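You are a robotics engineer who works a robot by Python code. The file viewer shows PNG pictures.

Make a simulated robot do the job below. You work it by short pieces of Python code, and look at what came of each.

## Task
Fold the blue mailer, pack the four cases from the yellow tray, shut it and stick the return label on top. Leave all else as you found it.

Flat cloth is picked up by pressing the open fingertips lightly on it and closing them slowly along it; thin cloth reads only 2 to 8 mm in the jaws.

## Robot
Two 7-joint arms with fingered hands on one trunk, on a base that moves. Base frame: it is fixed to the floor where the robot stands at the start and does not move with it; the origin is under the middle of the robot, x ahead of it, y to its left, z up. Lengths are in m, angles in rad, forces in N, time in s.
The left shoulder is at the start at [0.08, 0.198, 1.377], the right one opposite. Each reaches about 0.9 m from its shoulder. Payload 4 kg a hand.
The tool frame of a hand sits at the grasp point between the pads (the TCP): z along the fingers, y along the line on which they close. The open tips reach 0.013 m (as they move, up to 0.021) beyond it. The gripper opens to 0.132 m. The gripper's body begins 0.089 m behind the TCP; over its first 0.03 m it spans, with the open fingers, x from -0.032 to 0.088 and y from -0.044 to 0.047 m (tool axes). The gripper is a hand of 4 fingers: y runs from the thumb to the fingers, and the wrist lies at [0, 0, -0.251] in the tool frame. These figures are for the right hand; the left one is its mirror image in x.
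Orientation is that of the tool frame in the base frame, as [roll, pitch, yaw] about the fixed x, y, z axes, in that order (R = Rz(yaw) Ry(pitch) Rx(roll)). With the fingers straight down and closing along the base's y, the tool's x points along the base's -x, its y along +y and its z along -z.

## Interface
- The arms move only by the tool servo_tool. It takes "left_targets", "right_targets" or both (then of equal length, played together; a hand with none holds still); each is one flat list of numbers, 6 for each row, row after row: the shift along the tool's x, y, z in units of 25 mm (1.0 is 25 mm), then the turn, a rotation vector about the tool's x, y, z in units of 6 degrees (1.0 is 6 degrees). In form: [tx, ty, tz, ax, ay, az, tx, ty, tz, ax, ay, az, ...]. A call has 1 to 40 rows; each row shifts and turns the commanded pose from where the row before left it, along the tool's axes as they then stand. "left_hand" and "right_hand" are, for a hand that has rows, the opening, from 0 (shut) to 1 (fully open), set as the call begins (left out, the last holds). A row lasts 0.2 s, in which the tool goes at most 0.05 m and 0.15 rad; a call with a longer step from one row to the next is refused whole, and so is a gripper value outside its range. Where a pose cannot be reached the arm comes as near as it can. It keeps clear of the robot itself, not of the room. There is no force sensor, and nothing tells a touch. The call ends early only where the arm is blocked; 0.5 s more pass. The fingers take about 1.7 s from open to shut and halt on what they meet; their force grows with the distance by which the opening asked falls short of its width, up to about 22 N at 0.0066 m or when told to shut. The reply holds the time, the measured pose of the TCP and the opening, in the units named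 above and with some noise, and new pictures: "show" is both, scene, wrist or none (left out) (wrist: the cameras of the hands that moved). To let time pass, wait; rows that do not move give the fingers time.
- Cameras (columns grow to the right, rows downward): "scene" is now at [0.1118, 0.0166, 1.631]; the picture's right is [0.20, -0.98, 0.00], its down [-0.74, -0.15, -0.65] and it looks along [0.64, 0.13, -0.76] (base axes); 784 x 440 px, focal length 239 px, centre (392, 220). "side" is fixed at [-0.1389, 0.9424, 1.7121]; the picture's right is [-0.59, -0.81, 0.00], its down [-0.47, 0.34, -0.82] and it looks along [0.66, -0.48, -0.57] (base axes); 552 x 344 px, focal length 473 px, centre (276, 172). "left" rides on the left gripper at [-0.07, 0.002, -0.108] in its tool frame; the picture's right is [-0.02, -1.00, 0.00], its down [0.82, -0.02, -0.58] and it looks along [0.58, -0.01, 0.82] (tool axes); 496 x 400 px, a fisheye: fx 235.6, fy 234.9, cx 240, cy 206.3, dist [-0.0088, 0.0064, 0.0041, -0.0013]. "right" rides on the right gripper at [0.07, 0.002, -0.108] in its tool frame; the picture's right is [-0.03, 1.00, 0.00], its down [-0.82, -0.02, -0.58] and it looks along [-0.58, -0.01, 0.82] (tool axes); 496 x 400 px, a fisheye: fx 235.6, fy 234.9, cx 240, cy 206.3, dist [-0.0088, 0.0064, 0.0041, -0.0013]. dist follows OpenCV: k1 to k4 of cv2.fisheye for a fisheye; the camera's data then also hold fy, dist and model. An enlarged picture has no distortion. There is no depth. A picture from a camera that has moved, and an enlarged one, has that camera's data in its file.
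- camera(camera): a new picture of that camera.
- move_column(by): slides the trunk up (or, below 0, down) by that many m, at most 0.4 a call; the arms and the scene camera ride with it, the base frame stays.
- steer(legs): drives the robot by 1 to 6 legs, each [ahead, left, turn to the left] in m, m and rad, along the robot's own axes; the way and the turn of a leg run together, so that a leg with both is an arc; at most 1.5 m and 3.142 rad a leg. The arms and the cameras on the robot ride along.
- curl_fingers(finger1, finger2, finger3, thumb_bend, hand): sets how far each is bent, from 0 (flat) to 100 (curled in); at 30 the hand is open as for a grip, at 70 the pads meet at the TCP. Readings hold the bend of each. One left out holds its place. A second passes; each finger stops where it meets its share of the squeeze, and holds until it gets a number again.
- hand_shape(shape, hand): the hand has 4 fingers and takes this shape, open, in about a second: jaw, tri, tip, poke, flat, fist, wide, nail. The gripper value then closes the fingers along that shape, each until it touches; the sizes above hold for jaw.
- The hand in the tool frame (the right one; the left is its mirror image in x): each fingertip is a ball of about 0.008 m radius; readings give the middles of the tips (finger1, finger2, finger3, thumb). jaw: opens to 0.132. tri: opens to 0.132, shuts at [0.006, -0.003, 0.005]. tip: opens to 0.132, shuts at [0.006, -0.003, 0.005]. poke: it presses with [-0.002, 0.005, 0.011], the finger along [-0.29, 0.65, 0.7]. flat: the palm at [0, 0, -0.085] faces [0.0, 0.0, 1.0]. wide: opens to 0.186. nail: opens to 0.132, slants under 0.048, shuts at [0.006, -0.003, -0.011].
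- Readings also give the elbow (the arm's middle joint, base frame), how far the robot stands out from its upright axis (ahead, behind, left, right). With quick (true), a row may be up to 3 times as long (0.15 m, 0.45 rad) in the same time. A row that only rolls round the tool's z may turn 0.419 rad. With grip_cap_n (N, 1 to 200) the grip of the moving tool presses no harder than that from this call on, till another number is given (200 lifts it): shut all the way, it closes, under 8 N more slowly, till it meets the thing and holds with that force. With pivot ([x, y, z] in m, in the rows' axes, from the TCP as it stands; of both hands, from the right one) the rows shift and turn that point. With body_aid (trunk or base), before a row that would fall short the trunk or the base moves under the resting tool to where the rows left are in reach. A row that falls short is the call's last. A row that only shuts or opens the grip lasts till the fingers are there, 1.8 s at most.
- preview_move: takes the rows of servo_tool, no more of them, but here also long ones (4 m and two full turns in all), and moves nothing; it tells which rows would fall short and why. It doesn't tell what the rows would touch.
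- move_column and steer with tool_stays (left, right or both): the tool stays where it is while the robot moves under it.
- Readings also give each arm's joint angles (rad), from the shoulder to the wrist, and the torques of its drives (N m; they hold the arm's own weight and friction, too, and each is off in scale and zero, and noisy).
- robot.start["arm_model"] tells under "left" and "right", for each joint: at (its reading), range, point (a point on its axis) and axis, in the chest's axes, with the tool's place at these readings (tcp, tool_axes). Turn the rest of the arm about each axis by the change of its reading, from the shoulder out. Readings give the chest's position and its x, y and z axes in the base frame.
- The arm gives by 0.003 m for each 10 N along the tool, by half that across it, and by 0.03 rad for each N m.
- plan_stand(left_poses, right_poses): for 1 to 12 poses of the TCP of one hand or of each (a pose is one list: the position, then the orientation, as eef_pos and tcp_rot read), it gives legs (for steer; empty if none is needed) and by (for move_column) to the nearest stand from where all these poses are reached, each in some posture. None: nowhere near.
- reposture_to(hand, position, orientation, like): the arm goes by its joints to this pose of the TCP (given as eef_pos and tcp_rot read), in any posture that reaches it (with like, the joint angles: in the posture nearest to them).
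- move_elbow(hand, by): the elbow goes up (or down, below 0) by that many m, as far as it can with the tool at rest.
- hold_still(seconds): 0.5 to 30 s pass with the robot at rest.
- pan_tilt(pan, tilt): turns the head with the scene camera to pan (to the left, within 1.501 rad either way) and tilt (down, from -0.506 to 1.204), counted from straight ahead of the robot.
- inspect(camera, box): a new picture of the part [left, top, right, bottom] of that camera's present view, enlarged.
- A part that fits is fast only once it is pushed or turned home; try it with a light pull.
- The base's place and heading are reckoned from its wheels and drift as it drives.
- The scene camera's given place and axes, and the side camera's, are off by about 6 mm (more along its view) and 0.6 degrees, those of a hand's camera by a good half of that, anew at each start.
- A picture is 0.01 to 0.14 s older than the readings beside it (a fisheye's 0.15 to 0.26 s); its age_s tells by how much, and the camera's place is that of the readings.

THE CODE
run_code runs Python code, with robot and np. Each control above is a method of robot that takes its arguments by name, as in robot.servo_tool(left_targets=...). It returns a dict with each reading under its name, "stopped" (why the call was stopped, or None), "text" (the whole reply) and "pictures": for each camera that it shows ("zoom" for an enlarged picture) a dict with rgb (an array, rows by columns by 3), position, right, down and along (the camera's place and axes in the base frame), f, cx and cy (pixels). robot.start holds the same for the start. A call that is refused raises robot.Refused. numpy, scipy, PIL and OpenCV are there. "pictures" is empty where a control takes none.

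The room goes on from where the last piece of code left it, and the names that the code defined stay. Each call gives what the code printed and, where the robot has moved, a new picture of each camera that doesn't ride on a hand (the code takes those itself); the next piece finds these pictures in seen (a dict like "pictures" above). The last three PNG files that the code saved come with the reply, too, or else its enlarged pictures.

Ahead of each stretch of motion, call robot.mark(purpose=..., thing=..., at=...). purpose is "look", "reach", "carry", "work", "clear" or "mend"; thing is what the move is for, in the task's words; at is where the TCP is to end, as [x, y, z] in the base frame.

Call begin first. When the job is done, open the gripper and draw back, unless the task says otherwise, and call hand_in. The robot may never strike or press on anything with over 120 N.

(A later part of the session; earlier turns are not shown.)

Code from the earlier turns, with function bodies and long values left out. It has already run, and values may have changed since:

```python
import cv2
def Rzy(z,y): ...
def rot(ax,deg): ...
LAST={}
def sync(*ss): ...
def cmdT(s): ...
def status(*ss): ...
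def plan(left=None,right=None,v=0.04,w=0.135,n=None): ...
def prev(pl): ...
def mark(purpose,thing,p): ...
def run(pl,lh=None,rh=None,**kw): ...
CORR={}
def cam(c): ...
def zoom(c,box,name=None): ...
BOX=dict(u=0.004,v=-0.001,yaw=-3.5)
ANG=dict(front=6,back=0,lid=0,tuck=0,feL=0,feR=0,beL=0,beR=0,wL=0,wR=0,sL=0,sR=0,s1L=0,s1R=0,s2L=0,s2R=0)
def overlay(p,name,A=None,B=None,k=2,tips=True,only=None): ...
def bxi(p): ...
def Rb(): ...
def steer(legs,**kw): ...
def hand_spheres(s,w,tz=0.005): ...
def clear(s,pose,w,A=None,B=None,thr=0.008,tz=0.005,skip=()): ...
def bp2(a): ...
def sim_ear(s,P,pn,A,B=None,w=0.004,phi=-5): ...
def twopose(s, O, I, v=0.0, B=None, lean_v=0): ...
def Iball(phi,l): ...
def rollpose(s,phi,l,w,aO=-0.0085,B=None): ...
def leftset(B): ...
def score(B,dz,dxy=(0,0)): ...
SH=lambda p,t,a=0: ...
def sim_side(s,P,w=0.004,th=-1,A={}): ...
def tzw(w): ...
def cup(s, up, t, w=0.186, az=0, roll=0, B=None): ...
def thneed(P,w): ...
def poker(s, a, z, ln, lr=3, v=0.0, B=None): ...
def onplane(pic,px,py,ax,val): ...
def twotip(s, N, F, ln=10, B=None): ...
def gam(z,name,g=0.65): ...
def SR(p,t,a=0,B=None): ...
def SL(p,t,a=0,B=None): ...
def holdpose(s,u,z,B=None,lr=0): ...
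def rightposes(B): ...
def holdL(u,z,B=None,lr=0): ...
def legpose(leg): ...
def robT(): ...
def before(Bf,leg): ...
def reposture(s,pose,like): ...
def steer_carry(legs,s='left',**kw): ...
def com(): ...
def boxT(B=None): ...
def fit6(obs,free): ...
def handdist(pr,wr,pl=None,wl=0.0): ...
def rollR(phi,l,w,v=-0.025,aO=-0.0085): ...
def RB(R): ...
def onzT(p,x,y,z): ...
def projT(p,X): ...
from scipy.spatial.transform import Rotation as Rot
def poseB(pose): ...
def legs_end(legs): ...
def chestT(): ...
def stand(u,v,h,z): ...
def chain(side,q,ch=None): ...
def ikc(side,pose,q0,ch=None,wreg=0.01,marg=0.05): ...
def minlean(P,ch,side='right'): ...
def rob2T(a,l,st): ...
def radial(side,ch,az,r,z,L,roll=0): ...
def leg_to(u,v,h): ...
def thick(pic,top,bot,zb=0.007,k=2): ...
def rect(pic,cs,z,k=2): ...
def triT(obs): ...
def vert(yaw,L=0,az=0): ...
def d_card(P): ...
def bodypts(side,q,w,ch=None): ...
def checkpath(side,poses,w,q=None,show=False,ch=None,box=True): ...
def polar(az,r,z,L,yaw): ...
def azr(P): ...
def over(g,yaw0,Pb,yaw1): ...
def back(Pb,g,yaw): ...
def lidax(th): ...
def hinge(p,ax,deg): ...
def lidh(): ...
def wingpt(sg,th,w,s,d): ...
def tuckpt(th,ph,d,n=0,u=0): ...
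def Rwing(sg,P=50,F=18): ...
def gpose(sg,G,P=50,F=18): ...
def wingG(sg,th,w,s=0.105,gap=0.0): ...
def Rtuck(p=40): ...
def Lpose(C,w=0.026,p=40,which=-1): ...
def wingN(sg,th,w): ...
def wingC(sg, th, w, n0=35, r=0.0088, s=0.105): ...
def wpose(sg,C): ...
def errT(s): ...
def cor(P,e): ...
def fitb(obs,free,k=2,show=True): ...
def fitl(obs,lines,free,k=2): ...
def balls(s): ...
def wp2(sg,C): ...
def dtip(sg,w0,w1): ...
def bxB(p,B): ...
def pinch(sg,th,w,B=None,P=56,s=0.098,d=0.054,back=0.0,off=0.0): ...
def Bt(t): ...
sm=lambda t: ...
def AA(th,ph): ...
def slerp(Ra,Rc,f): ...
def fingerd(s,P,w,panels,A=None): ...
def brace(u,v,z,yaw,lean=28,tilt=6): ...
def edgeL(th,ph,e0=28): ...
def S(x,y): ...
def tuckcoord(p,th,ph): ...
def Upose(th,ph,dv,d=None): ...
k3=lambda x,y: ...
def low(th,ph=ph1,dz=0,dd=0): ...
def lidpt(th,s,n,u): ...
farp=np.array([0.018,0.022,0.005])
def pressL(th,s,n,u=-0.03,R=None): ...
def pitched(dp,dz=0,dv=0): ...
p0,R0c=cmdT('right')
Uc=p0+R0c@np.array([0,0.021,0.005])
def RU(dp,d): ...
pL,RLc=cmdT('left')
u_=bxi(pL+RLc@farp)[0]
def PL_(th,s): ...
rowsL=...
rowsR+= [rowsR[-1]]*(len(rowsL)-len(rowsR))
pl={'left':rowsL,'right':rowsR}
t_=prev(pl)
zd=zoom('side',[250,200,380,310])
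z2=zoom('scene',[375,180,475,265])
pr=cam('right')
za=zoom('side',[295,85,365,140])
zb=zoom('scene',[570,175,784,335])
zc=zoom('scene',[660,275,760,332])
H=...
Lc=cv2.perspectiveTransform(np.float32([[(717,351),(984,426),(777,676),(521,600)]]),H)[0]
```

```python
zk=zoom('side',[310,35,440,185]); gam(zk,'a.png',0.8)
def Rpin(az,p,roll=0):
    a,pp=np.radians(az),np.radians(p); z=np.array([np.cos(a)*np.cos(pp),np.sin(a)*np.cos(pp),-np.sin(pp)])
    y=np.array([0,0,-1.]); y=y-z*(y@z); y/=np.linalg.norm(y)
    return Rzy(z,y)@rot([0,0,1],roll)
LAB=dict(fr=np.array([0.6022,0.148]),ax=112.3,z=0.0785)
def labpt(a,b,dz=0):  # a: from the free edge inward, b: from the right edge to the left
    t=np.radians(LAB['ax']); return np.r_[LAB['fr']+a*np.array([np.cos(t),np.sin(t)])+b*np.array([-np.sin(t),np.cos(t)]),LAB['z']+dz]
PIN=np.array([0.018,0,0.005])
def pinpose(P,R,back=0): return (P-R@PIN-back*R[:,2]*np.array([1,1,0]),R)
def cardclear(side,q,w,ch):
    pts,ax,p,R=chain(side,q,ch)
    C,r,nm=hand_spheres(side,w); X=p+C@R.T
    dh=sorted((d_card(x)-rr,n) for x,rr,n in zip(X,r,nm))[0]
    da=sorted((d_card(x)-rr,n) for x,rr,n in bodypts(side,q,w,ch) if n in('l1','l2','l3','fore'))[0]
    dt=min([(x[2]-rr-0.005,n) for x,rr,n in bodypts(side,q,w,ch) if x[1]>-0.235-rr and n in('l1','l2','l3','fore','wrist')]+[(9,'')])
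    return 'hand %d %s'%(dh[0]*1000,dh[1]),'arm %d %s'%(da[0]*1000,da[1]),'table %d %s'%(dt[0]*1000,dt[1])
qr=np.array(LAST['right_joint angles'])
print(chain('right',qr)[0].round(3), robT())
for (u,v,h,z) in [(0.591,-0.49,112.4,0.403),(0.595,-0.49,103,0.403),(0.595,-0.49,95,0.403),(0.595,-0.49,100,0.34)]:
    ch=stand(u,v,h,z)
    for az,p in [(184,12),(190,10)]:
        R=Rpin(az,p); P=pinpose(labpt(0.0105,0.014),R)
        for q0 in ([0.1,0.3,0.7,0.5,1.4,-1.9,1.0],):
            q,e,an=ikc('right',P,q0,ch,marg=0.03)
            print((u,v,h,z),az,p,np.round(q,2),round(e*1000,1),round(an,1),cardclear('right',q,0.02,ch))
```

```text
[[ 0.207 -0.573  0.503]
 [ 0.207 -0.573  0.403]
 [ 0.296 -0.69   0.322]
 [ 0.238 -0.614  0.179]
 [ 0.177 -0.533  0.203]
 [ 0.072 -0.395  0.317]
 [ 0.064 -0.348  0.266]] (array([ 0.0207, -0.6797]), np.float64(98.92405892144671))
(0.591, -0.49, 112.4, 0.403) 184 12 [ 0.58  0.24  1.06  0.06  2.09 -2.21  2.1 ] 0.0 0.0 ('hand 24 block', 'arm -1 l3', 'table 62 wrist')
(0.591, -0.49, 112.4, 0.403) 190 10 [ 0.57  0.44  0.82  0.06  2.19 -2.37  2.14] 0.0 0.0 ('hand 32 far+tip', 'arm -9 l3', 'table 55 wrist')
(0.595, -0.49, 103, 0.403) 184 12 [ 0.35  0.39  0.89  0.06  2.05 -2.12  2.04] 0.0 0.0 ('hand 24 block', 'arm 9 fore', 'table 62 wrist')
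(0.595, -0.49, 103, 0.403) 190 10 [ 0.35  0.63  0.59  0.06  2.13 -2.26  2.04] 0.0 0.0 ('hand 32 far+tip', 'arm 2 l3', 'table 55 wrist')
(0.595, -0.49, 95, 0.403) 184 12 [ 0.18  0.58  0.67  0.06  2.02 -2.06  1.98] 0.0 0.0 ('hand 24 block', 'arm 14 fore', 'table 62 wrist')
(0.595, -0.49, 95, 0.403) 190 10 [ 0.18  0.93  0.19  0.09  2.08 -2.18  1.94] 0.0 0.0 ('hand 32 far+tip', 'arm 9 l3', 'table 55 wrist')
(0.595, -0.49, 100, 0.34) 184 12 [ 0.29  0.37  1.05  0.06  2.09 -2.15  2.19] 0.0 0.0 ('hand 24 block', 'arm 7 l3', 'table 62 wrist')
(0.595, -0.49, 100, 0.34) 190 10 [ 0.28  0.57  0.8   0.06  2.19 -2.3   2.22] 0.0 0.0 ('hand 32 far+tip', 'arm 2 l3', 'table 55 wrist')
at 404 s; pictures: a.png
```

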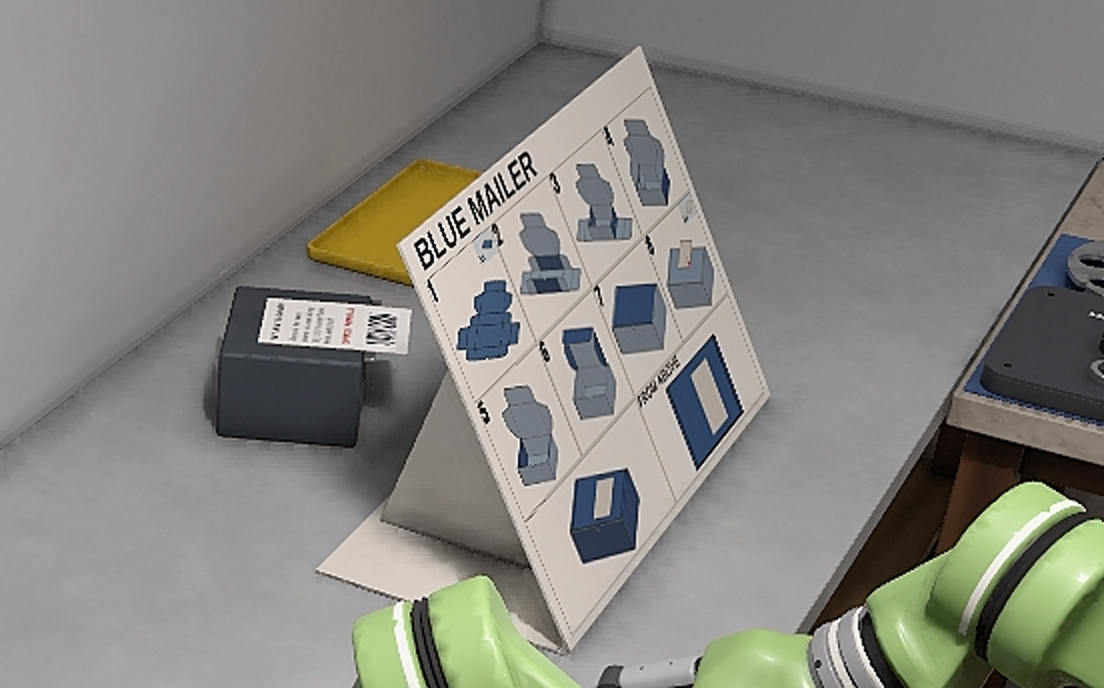

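```python
print('gusset',np.round(onzT(zk,381/2,522/2,0.008),3),'plate',np.round(onzT(zk,317/2,571/2,0.006),3),'front L',np.round(onzT(zk,570/2,654/2,0.005),3),'front R',np.round(onzT(zk,771/2,398/2,0.005),3))
STD=(0.598,-0.485,93.0); chC=stand(*STD,0.403)
chN=chestT(); chN0=stand(*robT()[0],robT()[1],0.403)
def rebase(P,cha,chb):
    Rr=chb[1]@cha[1].T; return (chb[0]+Rr@(P[0]-cha[0]),Rr@P[1])
Rg=Rpin(181,9)
PG=pinpose(labpt(0.0105,0.012),Rg)
q,e,an=ikc('right',PG,[0.15,0.4,0.8,0.3,2,-2,2],chC,marg=0.03); print('grasp',np.round(PG[0],3),np.round(q,2),round(e*1000,1),cardclear('right',q,0.02,chC))
PT=(np.array([0.63,0.0,0.365]),Rpin(176,9))
qT,e,an=ikc('right',PT,[0.15,-0.2,1.5,1.0,1.6,-1.9,2],chC,marg=0.05); print('travel',np.round(qT,2),round(e*1000,1),cardclear('right',qT,0.04,chC))
PTn=rebase(PT,chC,chN0); print(np.round(PTn[0],3))
qTn,e,an=ikc('right',PTn,qT,None,marg=0.05)
qr=np.array(LAST['right_joint angles']); ql=np.array(LAST['left_joint angles'])
pR,RR=cmdT('right'); _,_,pf,Rf=chain('right',qr); dpR=pR-pf; print(dpR)
wR=[]
for t in np.linspace(0,1,9)[1:]:
    tt=np.array([t,t**0.8,t,t**0.8,t**1.25,t,t]); qq=qr+(qTn-qr)*tt
    _,_,p,R=chain('right',qq); wR.append((p+dpR*(1-t),R))
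wR[-1]=PTn
shL=chain('left',ql)[0][0]; pL,RLc=cmdT('left')
def swingL(a,dz): 
    Rz=rot([0,0,1],a); return (np.r_[(shL+Rz@(pL-shL))[:2],pL[2]+dz],Rz@RLc)
wL=[swingL(0,0.025),swingL(3,0.048),swingL(10,0.06),swingL(20,0.062),swingL(30,0.062),swingL(40,0.062)]
pl=plan(left=wL,right=wR,v=0.04,w=0.135); t_=prev(pl); print(len(pl['left']),t_[:200])
ANG.update(AA(0,84)); q1=ql;q2=qr
for Pl_,Pr_ in zip(pl['left'],pl['right']):
    q1,e1,_=ikc('left',Pl_,q1,None,marg=0.0); q2,e2,_=ikc('right',Pr_,q2,None,marg=0.0)
    print(np.round(Pr_[0],3),np.round(q2,2),'|',np.round(Pl_[0],3),np.round(q1[:4],2),handdist(Pr_,0.04,Pl_,0.028)[0],clear('right',Pr_,0.04,thr=0.03),clear('left',Pl_,0.028,thr=0.01))
(a0,b0_),h0=robT()
for f in np.linspace(0,1,11):
    ch=stand(a0+(STD[0]-a0)*f,b0_+(STD[1]-b0_)*f,h0+(STD[2]-h0)*f,0.403)
    print(round(f,1),cardclear('right',q2,0.04,ch),cardclear('left',q1,0.03,ch),np.round(chain('left',q1,ch)[2],2))
```

```text
gusset [0.409 0.072 0.008] plate [0.329 0.082 0.006] front L [ 0.332 -0.108  0.005] front R [ 0.752 -0.107  0.005]
grasp [0.592 0.135 0.079] [ 0.14  0.49  0.65  0.22  2.06 -2.01  2.01] 0.0 ('hand 17 block', 'arm 18 fore', 'table 52 wrist')
travel [ 0.27 -0.29  1.61  0.9   2.33 -2.19  2.95] 4.9 ('hand 45 cam+f1', 'arm 127 fore', 'table 170 l2')
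[ 0.003 -0.194  0.365]
[-0.001   0.0017 -0.0023]
21 every row is in reach
left fingertips at the last pose, as now bent (base frame): [[0.286, 0.697, 1.014], [0.277, 0.664, 1.005], [0.314, 0.648, 1.021], [0.324, 0.682, 1.031]]
right fingertips at the l
[ 0.04  -0.218  0.128] [-0.48 -1.03  1.47  1.71  0.25 -1.77  1.03] | [-0.073 -0.126  0.116] [-0.22 -0.21  1.55  0.68] 56 {} {'lid': ('far+tip', 4)}
[ 0.036 -0.207  0.122] [-0.44 -0.99  1.49  1.63  0.3  -1.78  1.12] | [-0.077 -0.125  0.134] [-0.21 -0.19  1.59  0.66] 56 {} {}
[ 0.031 -0.197  0.117] [-0.4  -0.95  1.52  1.56  0.36 -1.78  1.22] | [-0.092 -0.123  0.146] [-0.18 -0.17  1.61  0.64] 69 {} {}
[ 0.025 -0.192  0.116] [-0.36 -0.92  1.55  1.49  0.44 -1.79  1.3 ] | [-0.109 -0.12   0.155] [-0.15 -0.16  1.63  0.62] 78 {} {}
[ 0.019 -0.187  0.114] [-0.33 -0.89  1.58  1.43  0.52 -1.8   1.39] | [-0.128 -0.118  0.158] [-0.11 -0.16  1.64  0.62] 84 {'front': ('far+tip', 27)} {}
[ 0.012 -0.182  0.115] [-0.29 -0.87  1.61  1.37  0.6  -1.8   1.47] | [-0.148 -0.116  0.162] [-0.07 -0.15  1.64  0.61] 95 {'front': ('far+tip', 22), 'lid': ('far+tip', 30), 'tuck': ('far+tip', 30), 's2R': ('far+tip', 28)} {}
[ 0.005 -0.179  0.118] [-0.25 -0.85  1.64  1.31  0.68 -1.81  1.56] | [-0.167 -0.115  0.165] [-0.04 -0.14  1.65  0.6 ] 107 {'front': ('far+tip', 21), 'lid': ('far+tip', 27), 'tuck': ('far+tip', 27), 's2R': ('far+tip', 29)} {}
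[-0.002 -0.175  0.122] [-0.22 -0.81  1.66  1.26  0.77 -1.82  1.64] | [-0.187 -0.116  0.165] [ 0.   -0.15  1.65  0.61] 123 {'front': ('far+tip', 20), 'lid': ('far+tip', 25), 'tuck': ('far+tip', 25)} {}
[-0.008 -0.172  0.129] [-0.18 -0.77  1.66  1.22  0.88 -1.86  1.73] | [-0.207 -0.117  0.166] [ 0.04 -0.15  1.65  0.61] 132 {'front': ('far+tip', 24), 'lid': ('far+tip', 27), 'tuck': ('far+tip', 27)} {}
[-0.014 -0.17   0.138] [-0.14 -0.72  1.66  1.18  0.98 -1.88  1.82] | [-0.226 -0.118  0.166] [ 0.08 -0.15  1.65  0.61] 139 {'front': ('far+tip', 29), 'lid': ('far+tip', 30)} {}
[-0.02  -0.168  0.148] [-0.11 -0.68  1.66  1.15  1.08 -1.9   1.92] | [-0.246 -0.119  0.167] [ 0.12 -0.14  1.65  0.6 ] 149 {} {}
[-0.025 -0.167  0.162] [-0.07 -0.64  1.66  1.11  1.2  -1.94  2.02] | [-0.265 -0.122  0.167] [ 0.15 -0.14  1.65  0.6 ] 160 {} {}
[-0.029 -0.166  0.177] [-0.03 -0.6   1.66  1.08  1.31 -1.96  2.11] | [-0.285 -0.126  0.167] [ 0.19 -0.15  1.65  0.6 ] 173 {} {}
[-0.032 -0.167  0.195] [ 0.   -0.56  1.66  1.05  1.43 -2.    2.21] | [-0.304 -0.131  0.167] [ 0.23 -0.15  1.66  0.61] 189 {} {}
[-0.033 -0.167  0.215] [ 0.04 -0.52  1.66  1.01  1.56 -2.03  2.32] | [-0.323 -0.135  0.167] [ 0.27 -0.14  1.65  0.6 ] 210 {} {}
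[-0.033 -0.169  0.236] [ 0.08 -0.48  1.66  0.98  1.68 -2.05  2.42] | [-0.342 -0.139  0.167] [ 0.31 -0.14  1.65  0.6 ] 233 {} {}
[-0.029 -0.172  0.261] [ 0.12 -0.43  1.66  0.95  1.82 -2.09  2.53] | [-0.361 -0.147  0.167] [ 0.35 -0.14  1.65  0.6 ] 263 {} {}
[-0.025 -0.175  0.287] [ 0.16 -0.4   1.66  0.92  1.95 -2.11  2.64] | [-0.379 -0.155  0.167] [ 0.38 -0.15  1.66  0.61] 291 {} {}
[-0.015 -0.182  0.317] [ 0.2  -0.35  1.66  0.89  2.1  -2.17  2.78] | [-0.397 -0.162  0.167] [ 0.42 -0.15  1.65  0.6 ] 323 {} {}
[-0.004 -0.19   0.348] [ 0.24 -0.3   1.66  0.86  2.25 -2.22  2.93] | [-0.415 -0.17   0.167] [ 0.46 -0.14  1.65  0.6 ] 354 {} {}
[ 0.003 -0.194  0.365] [ 0.27 -0.27  1.66  0.84  2.33 -2.22  3.  ] | [-0.425 -0.174  0.167] [ 0.48 -0.14  1.65  0.6 ] 369 {} {}
0.0 ('hand 220 wrist', 'arm 230 fore', 'table 272 fore') ('hand 730 far-f1', 'arm 714 l2', 'table 273 wrist') [-0.43 -0.17  0.17]
0.1 ('hand 192 wrist', 'arm 202 fore', 'table 272 fore') ('hand 664 far-f1', 'arm 658 l2', 'table 273 wrist') [-0.37 -0.15  0.17]
0.2 ('hand 176 camera', 'arm 187 fore', 'table 247 fore') ('hand 598 far-f1', 'arm 601 l2', 'table 273 wrist') [-0.3  -0.12  0.17]
0.3 ('hand 139 camera', 'arm 173 fore', 'table 247 fore') ('hand 532 far-f1', 'arm 544 l2', 'table 273 wrist') [-0.24 -0.1   0.17]
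0.4 ('hand 123 camera', 'arm 160 fore', 'table 217 l3') ('hand 466 far-f1', 'arm 489 l2', 'table 270 fore') [-0.18 -0.08  0.17]
0.5 ('hand 112 camera', 'arm 147 fore', 'table 210 l3') ('hand 401 far-f1', 'arm 433 l3', 'table 270 fore') [-0.11 -0.05  0.17]
0.6 ('hand 104 camera', 'arm 135 fore', 'table 204 l3') ('hand 335 far-f1', 'arm 375 l3', 'table 249 fore') [-0.05 -0.03  0.17]
0.7 ('hand 89 cam+f1', 'arm 125 fore', 'table 198 l3') ('hand 270 far-f1', 'arm 319 l3', 'table 218 l3') [ 0.01 -0.01  0.17]
0.8 ('hand 74 cam+f1', 'arm 115 fore', 'table 192 l3') ('hand 206 far-f1', 'arm 266 l3', 'table 215 l3') [0.08 0.02 0.17]
0.9 ('hand 61 cam+f1', 'arm 112 fore', 'table 180 l2') ('hand 144 far-f1', 'arm 215 fore', 'table 211 l3') [0.14 0.04 0.17]
1.0 ('hand 50 cam+f1', 'arm 131 fore', 'table 180 l2') ('hand 80 far-f1', 'arm 160 fore', 'table 198 l2') [0.2  0.07 0.17]
at 404 s; pictures: scene, side
```

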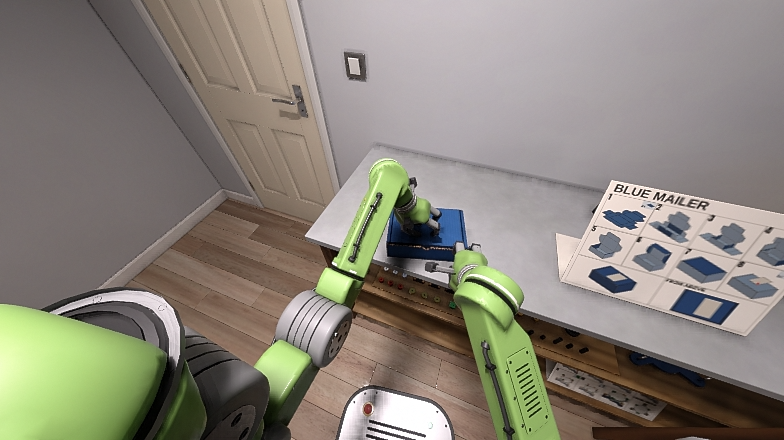

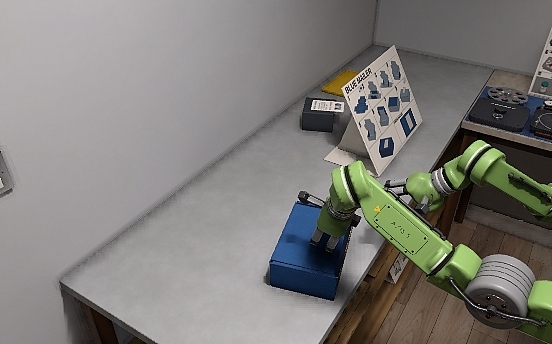

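```python
rg=np.array(robot.start['arm_model']['right']['range'])
for (u,z,az,p,roll) in [(0.64,0.36,175,-10,0),(0.66,0.365,172,-15,0),(0.66,0.365,165,-15,0),(0.66,0.365,165,-15,20),(0.66,0.365,165,-15,-20),(0.64,0.36,165,0,-25),(0.64,0.36,165,0,25)]:
    print((u,z,az,p,roll))
    for v in (0.03,0.09,0.16):
        P=(np.array([u,v,z]),Rpin(az,p,roll))
        q,e,an=ikc('right',P,[0.15,-0.1,1.4,0.9,2.0,-2.0,2.4],chC,marg=0.02)
        print('   ',v,np.round(q,2),round(e*1000,1),cardclear('right',q,0.04,chC))
```

```text
(0.64, 0.36, 175, -10, 0)
    0.03 [ 0.28 -0.24  1.41  0.88  2.44 -1.98  2.72] 0.0 ('hand 24 cam+f1', 'arm 93 fore', 'table 142 l2')
    0.09 [ 0.25  0.05  1.25  0.68  2.42 -1.96  2.64] 0.0 ('hand 27 body', 'arm 75 fore', 'table 161 l2')
    0.16 [ 0.23  0.43  0.97  0.49  2.4  -1.95  2.53] 0.0 ('hand 79 body', 'arm 61 fore', 'table 186 l2')
(0.66, 0.365, 172, -15, 0)
    0.03 [ 0.32 -0.3   1.4   0.92  2.48 -1.91  2.66] 0.0 ('hand 24 body', 'arm 104 fore', 'table 133 l2')
    0.09 [ 0.29 -0.01  1.26  0.72  2.46 -1.89  2.58] 0.0 ('hand 23 body', 'arm 86 fore', 'table 151 l2')
    0.16 [ 0.26  0.36  0.99  0.52  2.44 -1.89  2.48] 0.0 ('hand 73 body', 'arm 72 fore', 'table 179 l3')
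(0.66, 0.365, 165, -15, 0)
    0.03 [ 0.33 -0.43  1.43  1.05  2.35 -1.76  2.59] 0.0 ('hand 27 cam+f1', 'arm 110 fore', 'table 133 l3')
    0.09 [ 0.29 -0.16  1.33  0.82  2.33 -1.74  2.51] 0.0 ('hand 20 body', 'arm 89 fore', 'table 141 l2')
    0.16 [ 0.26  0.2   1.11  0.6   2.33 -1.72  2.42] 0.0 ('hand 61 body', 'arm 73 fore', 'table 165 l2')
(0.66, 0.365, 165, -15, 20)
    0.03 [ 0.33 -0.46  1.49  1.    2.36 -1.77  2.92] 0.0 ('hand 30 cam+f1', 'arm 110 fore', 'table 141 l3')
    0.09 [ 0.29 -0.17  1.38  0.77  2.34 -1.74  2.84] 0.0 ('hand 23 body', 'arm 89 fore', 'table 147 l2')
    0.16 [ 0.26  0.19  1.15  0.56  2.33 -1.73  2.75] 0.0 ('hand 57 body', 'arm 73 fore', 'table 170 l2')
(0.66, 0.365, 165, -15, -20)
    0.03 [ 0.33 -0.4   1.38  1.1   2.35 -1.75  2.26] 0.0 ('hand 30 far+f1', 'arm 110 fore', 'table 127 l3')
    0.09 [ 0.29 -0.14  1.28  0.87  2.33 -1.73  2.18] 0.0 ('hand 17 body', 'arm 89 fore', 'table 135 l2')
    0.16 [ 0.26  0.21  1.08  0.65  2.32 -1.72  2.08] 0.0 ('hand 64 block', 'arm 73 fore', 'table 160 l2')
(0.64, 0.36, 165, 0, -25)
    0.03 [ 0.3  -0.35  1.46  1.12  2.17 -1.9   2.4 ] 0.0 ('hand 33 far+f1', 'arm 125 fore', 'table 137 l2')
    0.09 [ 0.27 -0.08  1.35  0.89  2.13 -1.85  2.31] 0.0 ('hand 41 body', 'arm 97 fore', 'table 155 l2')
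    0.16 [ 0.24  0.25  1.14  0.67  2.1  -1.82  2.2 ] 0.0 ('hand 81 body', 'arm 74 fore', 'table 178 l2')
(0.64, 0.36, 165, 0, 25)
    0.03 [ 0.28 -0.51  1.64  0.93  2.18 -1.8   2.98] 10.7 ('hand 24 cam+f1', 'arm 106 fore', 'table 163 l3')
    0.09 [ 0.26 -0.18  1.64  0.54  2.15 -1.83  2.98] 4.5 ('hand 38 far+f1', 'arm 93 fore', 'table 186 l2')
    0.16 [ 0.24  0.22  1.34  0.42  2.11 -1.81  2.98] 0.0 ('hand 74 body', 'arm 79 fore', 'table 187 l2')
at 404 s; pictures: none, as the robot has not moved
```

```python
PT=(np.array([0.65,0.03,0.375]),Rpin(168,-5,-15))
qT,e,an=ikc('right',PT,[0.3,-0.3,1.45,1.0,2.3,-1.85,2.5],chC,marg=0.02); print('travel',np.round(qT,2),round(e*1000,1),cardclear('right',qT,0.04,chC))
PTn=rebase(PT,chC,chN0); qTn,e,an=ikc('right',PTn,qT,None,marg=0.02); print(np.round(PTn[0],3),np.round(qTn,2))
wR=[]
for t in np.linspace(0,1,11)[1:]:
    tt=np.array([t**1.2,t**0.8,t,t,t**1.1,t,t]); qq=qr+(qTn-qr)*tt
    _,_,p,R=chain('right',qq); p=p+dpR*(1-t)
    p[2]=max(p[2],pR[2]+(PTn[0][2]-pR[2])*(0.25*t+0.75*t**2.2))
    wR.append((p,R))
wR[-1]=PTn
pl=plan(left=wL,right=wR,v=0.04,w=0.135); t_=prev(pl); print(len(pl['left']),t_[:30])
q1=ql;q2=qr; ok=True
for Pl_,Pr_ in zip(pl['left'],pl['right']):
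    q1,e1,_=ikc('left',Pl_,q1,None,marg=0.0); q2,e2,_=ikc('right',Pr_,q2,None,marg=0.0)
    c_=clear('right',Pr_,0.04,thr=0.02); hd=handdist(Pr_,0.04,Pl_,0.028)[0]; ok&=(not c_) and hd>35 and e2<0.001
    print(np.round(Pr_[0],3),np.round(q2,2),hd,c_)
assert t_.startswith('every') and ok
mark('reach','return label',labpt(0.0105,0.012))
r=run(pl,rh=0.3); status()
zd=zoom('side',[250,200,380,310]); gam(zd,'b.png',0.55)
z2=zoom('scene',[375,190,485,270]); gam(z2,'a.png',0.6)
```

```text
travel [ 0.32 -0.31  1.47  1.02  2.29 -1.91  2.53] 0.0 ('hand 46 far+f1', 'arm 124 fore', 'table 143 l2')
[ 0.019 -0.162  0.375] [ 0.31 -0.3   1.47  1.01  2.28 -1.9   2.53]
20 every row is in reach
left fin
[ 0.033 -0.22   0.133] [-0.48 -1.04  1.47  1.72  0.26 -1.76  1.02] 52 {}
[ 0.016 -0.212  0.137] [-0.45 -1.    1.5   1.67  0.34 -1.74  1.09] 43 {}
[ 0.001 -0.207  0.142] [-0.42 -0.97  1.53  1.61  0.43 -1.74  1.17] 47 {}
[-0.012 -0.203  0.148] [-0.39 -0.95  1.57  1.55  0.53 -1.75  1.25] 52 {}
[-0.024 -0.2    0.154] [-0.35 -0.92  1.61  1.49  0.63 -1.75  1.32] 60 {}
[-0.034 -0.197  0.161] [-0.31 -0.9   1.65  1.43  0.73 -1.75  1.4 ] 69 {}
[-0.043 -0.194  0.17 ] [-0.27 -0.85  1.66  1.38  0.84 -1.77  1.48] 80 {}
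[-0.051 -0.191  0.179] [-0.23 -0.8   1.66  1.34  0.95 -1.79  1.56] 91 {}
[-0.057 -0.187  0.19 ] [-0.19 -0.76  1.66  1.3   1.06 -1.81  1.64] 97 {}
[-0.062 -0.184  0.201] [-0.15 -0.72  1.66  1.26  1.16 -1.81  1.72] 107 {}
[-0.063 -0.181  0.214] [-0.1  -0.68  1.66  1.22  1.28 -1.82  1.8 ] 123 {}
[-0.065 -0.178  0.227] [-0.06 -0.64  1.66  1.17  1.38 -1.82  1.87] 141 {}
[-0.062 -0.174  0.242] [-0.01 -0.6   1.66  1.13  1.5  -1.83  1.95] 165 {}
[-0.059 -0.171  0.258] [ 0.03 -0.57  1.66  1.08  1.6  -1.83  2.01] 193 {}
[-0.051 -0.168  0.276] [ 0.08 -0.54  1.66  1.04  1.72 -1.84  2.09] 226 {}
[-0.042 -0.166  0.294] [ 0.13 -0.51  1.66  0.99  1.84 -1.85  2.16] 256 {}
[-0.028 -0.164  0.315] [ 0.18 -0.48  1.66  0.95  1.96 -1.87  2.24] 291 {}
[-0.013 -0.162  0.337] [ 0.23 -0.44  1.66  0.9   2.09 -1.88  2.32] 329 {}
[ 0.008 -0.162  0.362] [ 0.28 -0.41  1.66  0.85  2.22 -1.91  2.4 ] 369 {}
[ 0.019 -0.162  0.375] [ 0.31 -0.39  1.66  0.83  2.29 -1.91  2.45] 390 {}
t 409.2 stopped None
left p [-0.4237 -0.1737  0.165 ] err mm [ 1.6  0.6 -1.9] rot err deg [-0.2 -0.  -0.1] w 0.0281 wide [62.0, 61.0, 61.0, 61.0]
  q [0.476, -0.105, 1.513, 0.773, 1.131, -2.258, 2.738] tq [-0.15, 6.77, 11.55, 6.26, 0.53, 0.21, -0.11]
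  tips [[-0.4514, -0.1752, 0.1577], [-0.4242, -0.1967, 0.1468], [-0.3949, -0.1669, 0.1646], [-0.4239, -0.1454, 0.1735]]
right p [ 0.0188 -0.1636  0.375 ] err mm [-0.5 -1.5  0. ] rot err deg [ 0.2  0.1 -0.1] w 0.0381 jaw [58.0, 58.0, 58.0, 58.0]
  q [0.316, -0.419, 1.682, 0.82, 2.297, -1.915, 2.44] tq [-0.45, 10.35, 11.56, 7.45, 0.91, 0.89, 0.0]
  tips [[0.0137, -0.1383, 0.3536], [0.0097, -0.1726, 0.3435], [0.0125, -0.1881, 0.3982], [0.0167, -0.1534, 0.4077]]
at 409 s; pictures: scene, side, b.png, a.png
```

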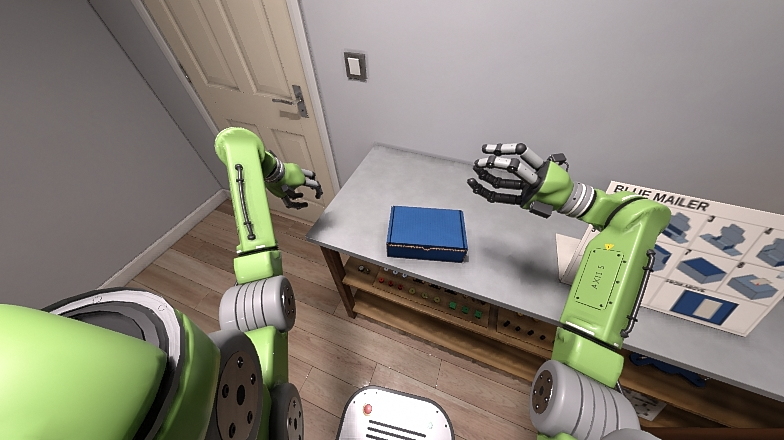

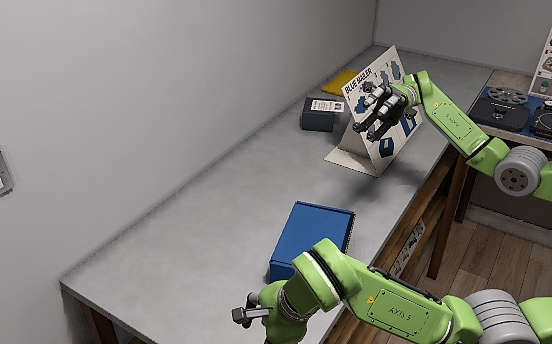

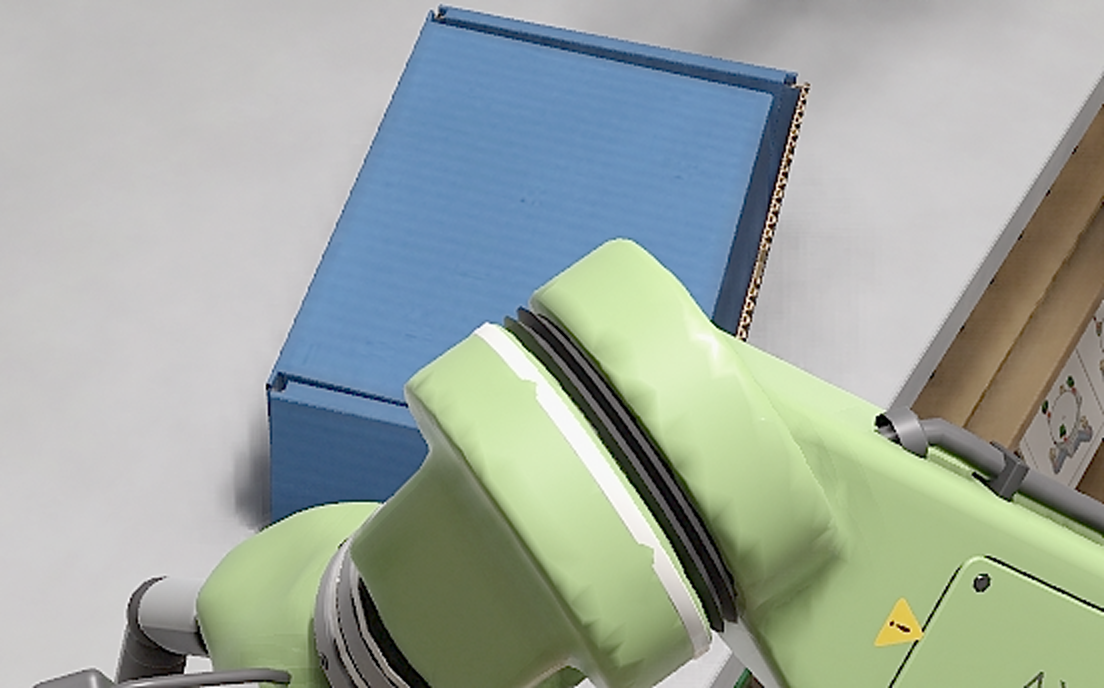

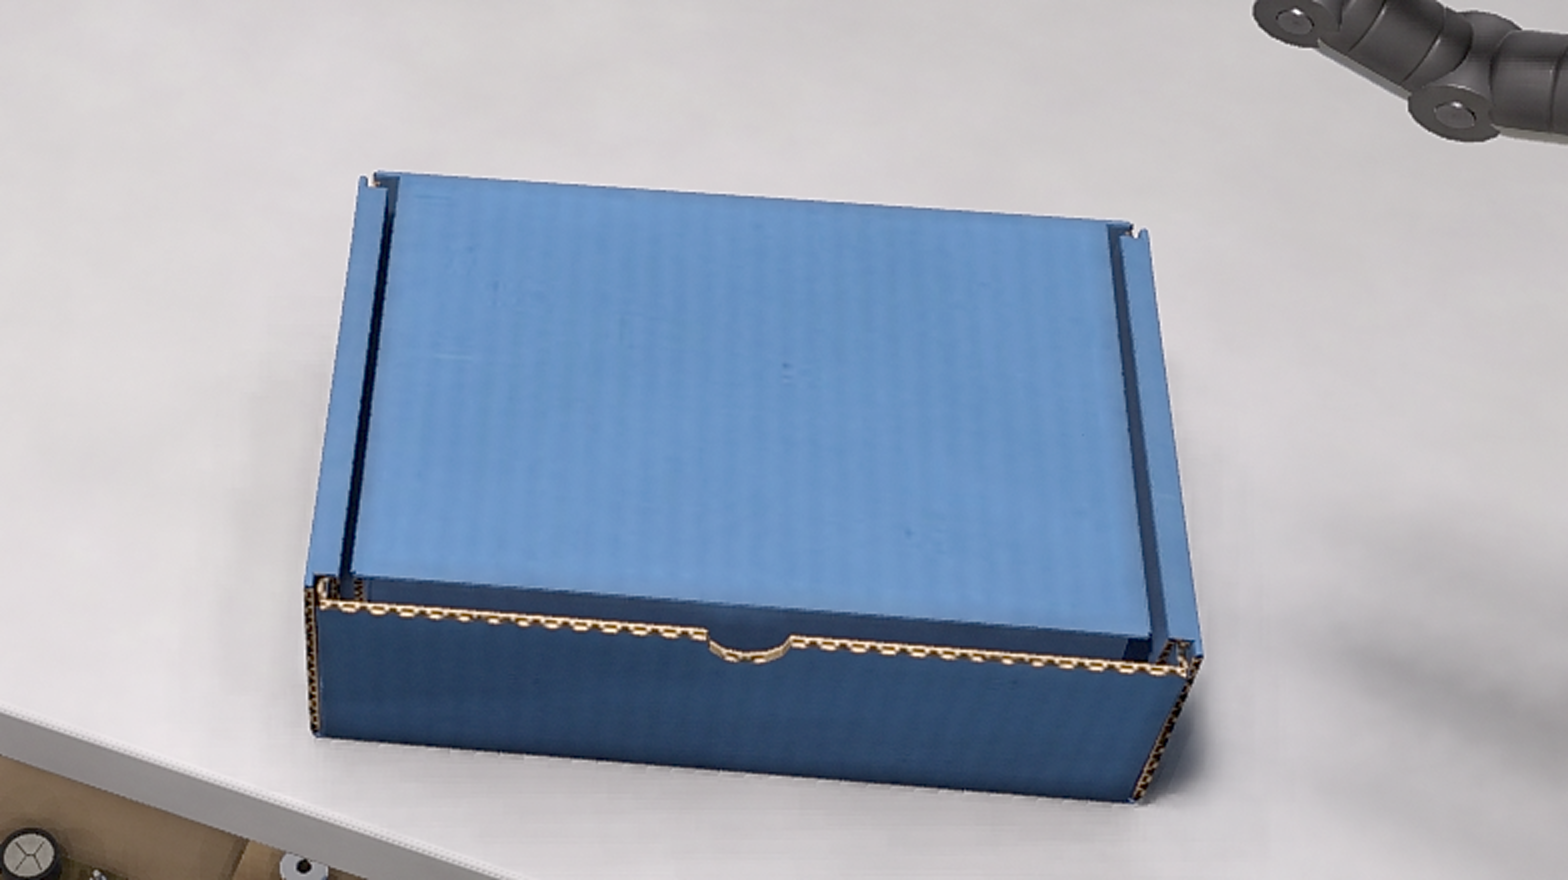

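```python
ANG.update(AA(0,84))
o2=np.array([7,-3])
obs=[(z2,x-o2[0],y-o2[1],pn,X,Y) for x,y,pn,X,Y in [(352,574,'lid',-0.1055,0.297),(1152,636,'lid',0.1055,0.297),(321,605,'front',-0.113,-0.1505),(1186,671,'front',0.113,-0.1505),(375,172,'back',-0.113,0.151),(1132,223,'back',0.113,0.151),(320,735,'front',-0.113,-0.075),(1134,800,'front',0.113,-0.075)]]
A1,B1=fitb(obs,['u','v','yaw','lid','front','back']); print(180-A1['back']-A1['lid']); BOX.update(B1); ANG.update(A1)
(a0,b0_),h0=robT(); q1=LAST['left_joint angles']; q2=LAST['right_joint angles']; zc_=chestT()[0][2]; print(zc_)
for f in np.linspace(0,1,6):
    ch=stand(a0+(STD[0]-a0)*f,b0_+(STD[1]-b0_)*f,h0+(STD[2]-h0)*f,zc_)
    print(round(f,1),cardclear('right',q2,0.04,ch),cardclear('left',q1,0.03,ch),np.round(chain('right',q2,ch)[0][[2,3]],2).tolist())
lg=leg_to(*STD); print(lg)
mark('reach','return label',labpt(0.0105,0.012))
r=steer([lg]); sync('left','right'); status()
print(LAST['stands out'], chestT())
pr=cam('right'); gam(pr,'c.png')
```

```text
{'u': -0.0718, 'v': -0.0962, 'yaw': 14.813, 'lid': 93.2823, 'front': 85.2347, 'back': 88.2543} res mm [ 0.4  0.1 -0.  -0.1 -0.1 -0.2  0.8  0.1  0.3  0.1 -0.1  0.   2.   0.4 -3.   0.1]
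-1.5365741684341998
0.4038999999999999
0.0 ('hand 195 wrist', 'arm 205 fore', 'table 256 fore') ('hand 727 far-f1', 'arm 710 l2', 'table 274 wrist') [[0.19, -0.64, 0.25], [0.22, -0.47, 0.23]]
0.2 ('hand 156 wrist', 'arm 166 fore', 'table 236 fore') ('hand 596 far-f1', 'arm 594 l2', 'table 274 wrist') [[0.31, -0.6, 0.25], [0.34, -0.44, 0.23]]
0.4 ('hand 114 cam+f1', 'arm 137 fore', 'table 216 fore') ('hand 464 far-f1', 'arm 481 l2', 'table 264 fore') [[0.43, -0.57, 0.25], [0.46, -0.4, 0.23]]
0.6 ('hand 81 cam+f1', 'arm 108 fore', 'table 187 l3') ('hand 333 far-f1', 'arm 370 l3', 'table 212 l3') [[0.54, -0.53, 0.25], [0.58, -0.37, 0.23]]
0.8 ('hand 57 cam+f1', 'arm 82 fore', 'table 184 l3') ('hand 204 far-f1', 'arm 259 l3', 'table 201 l3') [[0.66, -0.5, 0.25], [0.7, -0.33, 0.23]]
1.0 ('hand 48 far+f1', 'arm 123 fore', 'table 177 l3') ('hand 78 far-f1', 'arm 158 fore', 'table 180 l2') [[0.77, -0.46, 0.25], [0.82, -0.3, 0.23]]
[0.13374004259359107, -0.5946309864574516, -0.1033943332613893]
robot [ 0.5889 -0.4973] 2.6788189545207395 None
t 413.2 stopped None
left p [0.1952 0.0593 0.1659] err mm [0. 0. 0.] rot err deg [0. 0. 0.] w 0.0281 wide [62.0, 61.0, 61.0, 61.0]
  q [0.475, -0.103, 1.513, 0.771, 1.131, -2.258, 2.738] tq [0.02, 6.39, 11.62, 6.64, 0.4, 0.29, -0.14]
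  tips [[0.1676, 0.0608, 0.1586], [0.1922, 0.0365, 0.1477], [0.2246, 0.0629, 0.1655], [0.1982, 0.0874, 0.1744]]
right p [0.6374 0.0233 0.375 ] err mm [0. 0. 0.] rot err deg [0. 0. 0.] w 0.0381 jaw [58.0, 58.0, 58.0, 58.0]
  q [0.316, -0.419, 1.682, 0.822, 2.297, -1.916, 2.442] tq [-0.43, 9.64, 11.53, 7.74, 0.93, 0.9, -0.01]
  tips [[0.6349, 0.0489, 0.3536], [0.6274, 0.0153, 0.3435], [0.6286, -0.0004, 0.3982], [0.6365, 0.0336, 0.4077]]
[0.612, 0.275, 0.452, 0.373] (array([ 0.5857, -0.493 ,  0.4024]), array([[-0.0473, -0.9988,  0.0003],
       [ 0.9988, -0.0473,  0.0021],
       [-0.0021,  0.0004,  1.    ]]))
at 413 s; pictures: scene, side, c.png
```

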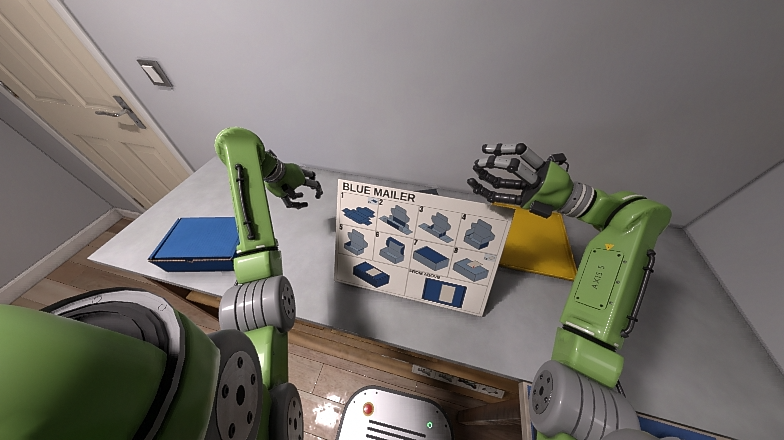

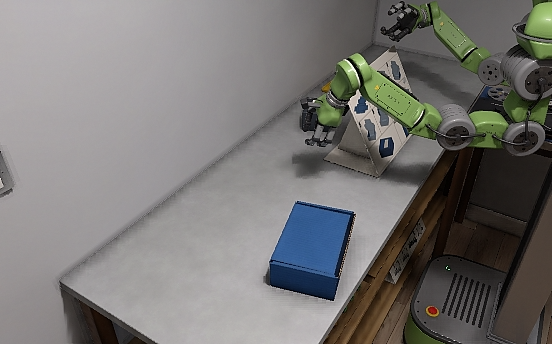

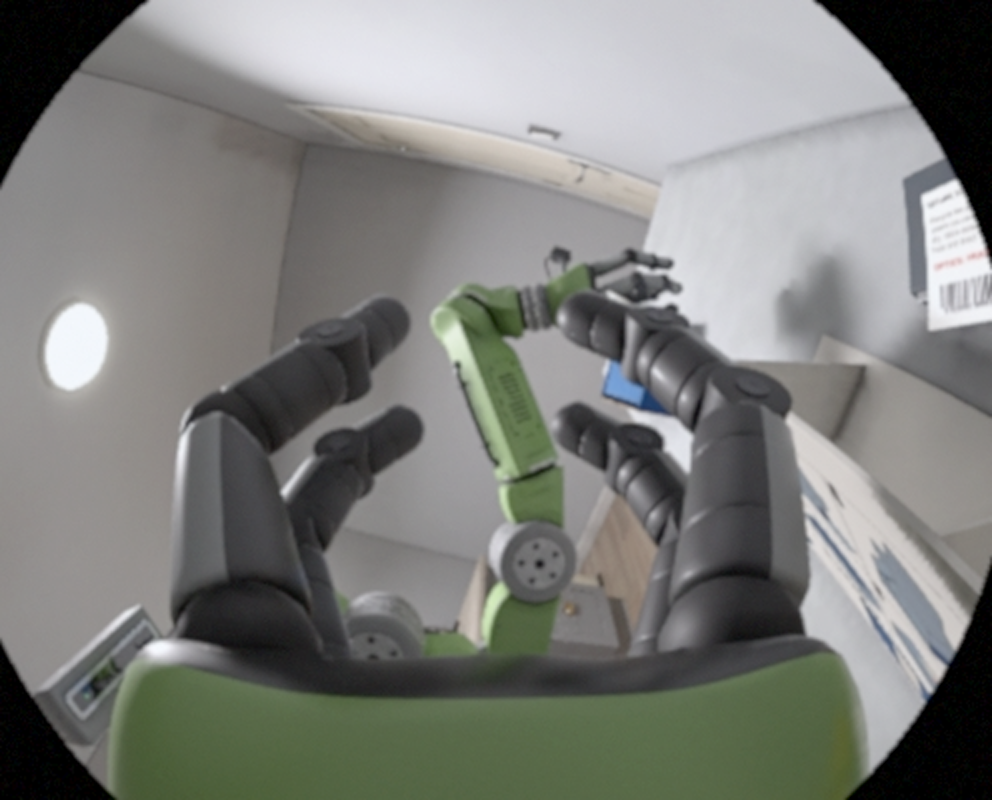

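```python
zs=zoom('scene',[320,165,600,325]); gam(zs,'a.png',0.9)
zr=zoom('right',[396,50,496,230]); gam(zr,'b.png',0.9)
zl=cam('left'); gam(zl,'c.png',0.8)
print(LAST['trunk travel left (down, up)'])
```

```text
[-0.668, 0.172]
at 413 s; pictures: a.png, b.png, c.png
```

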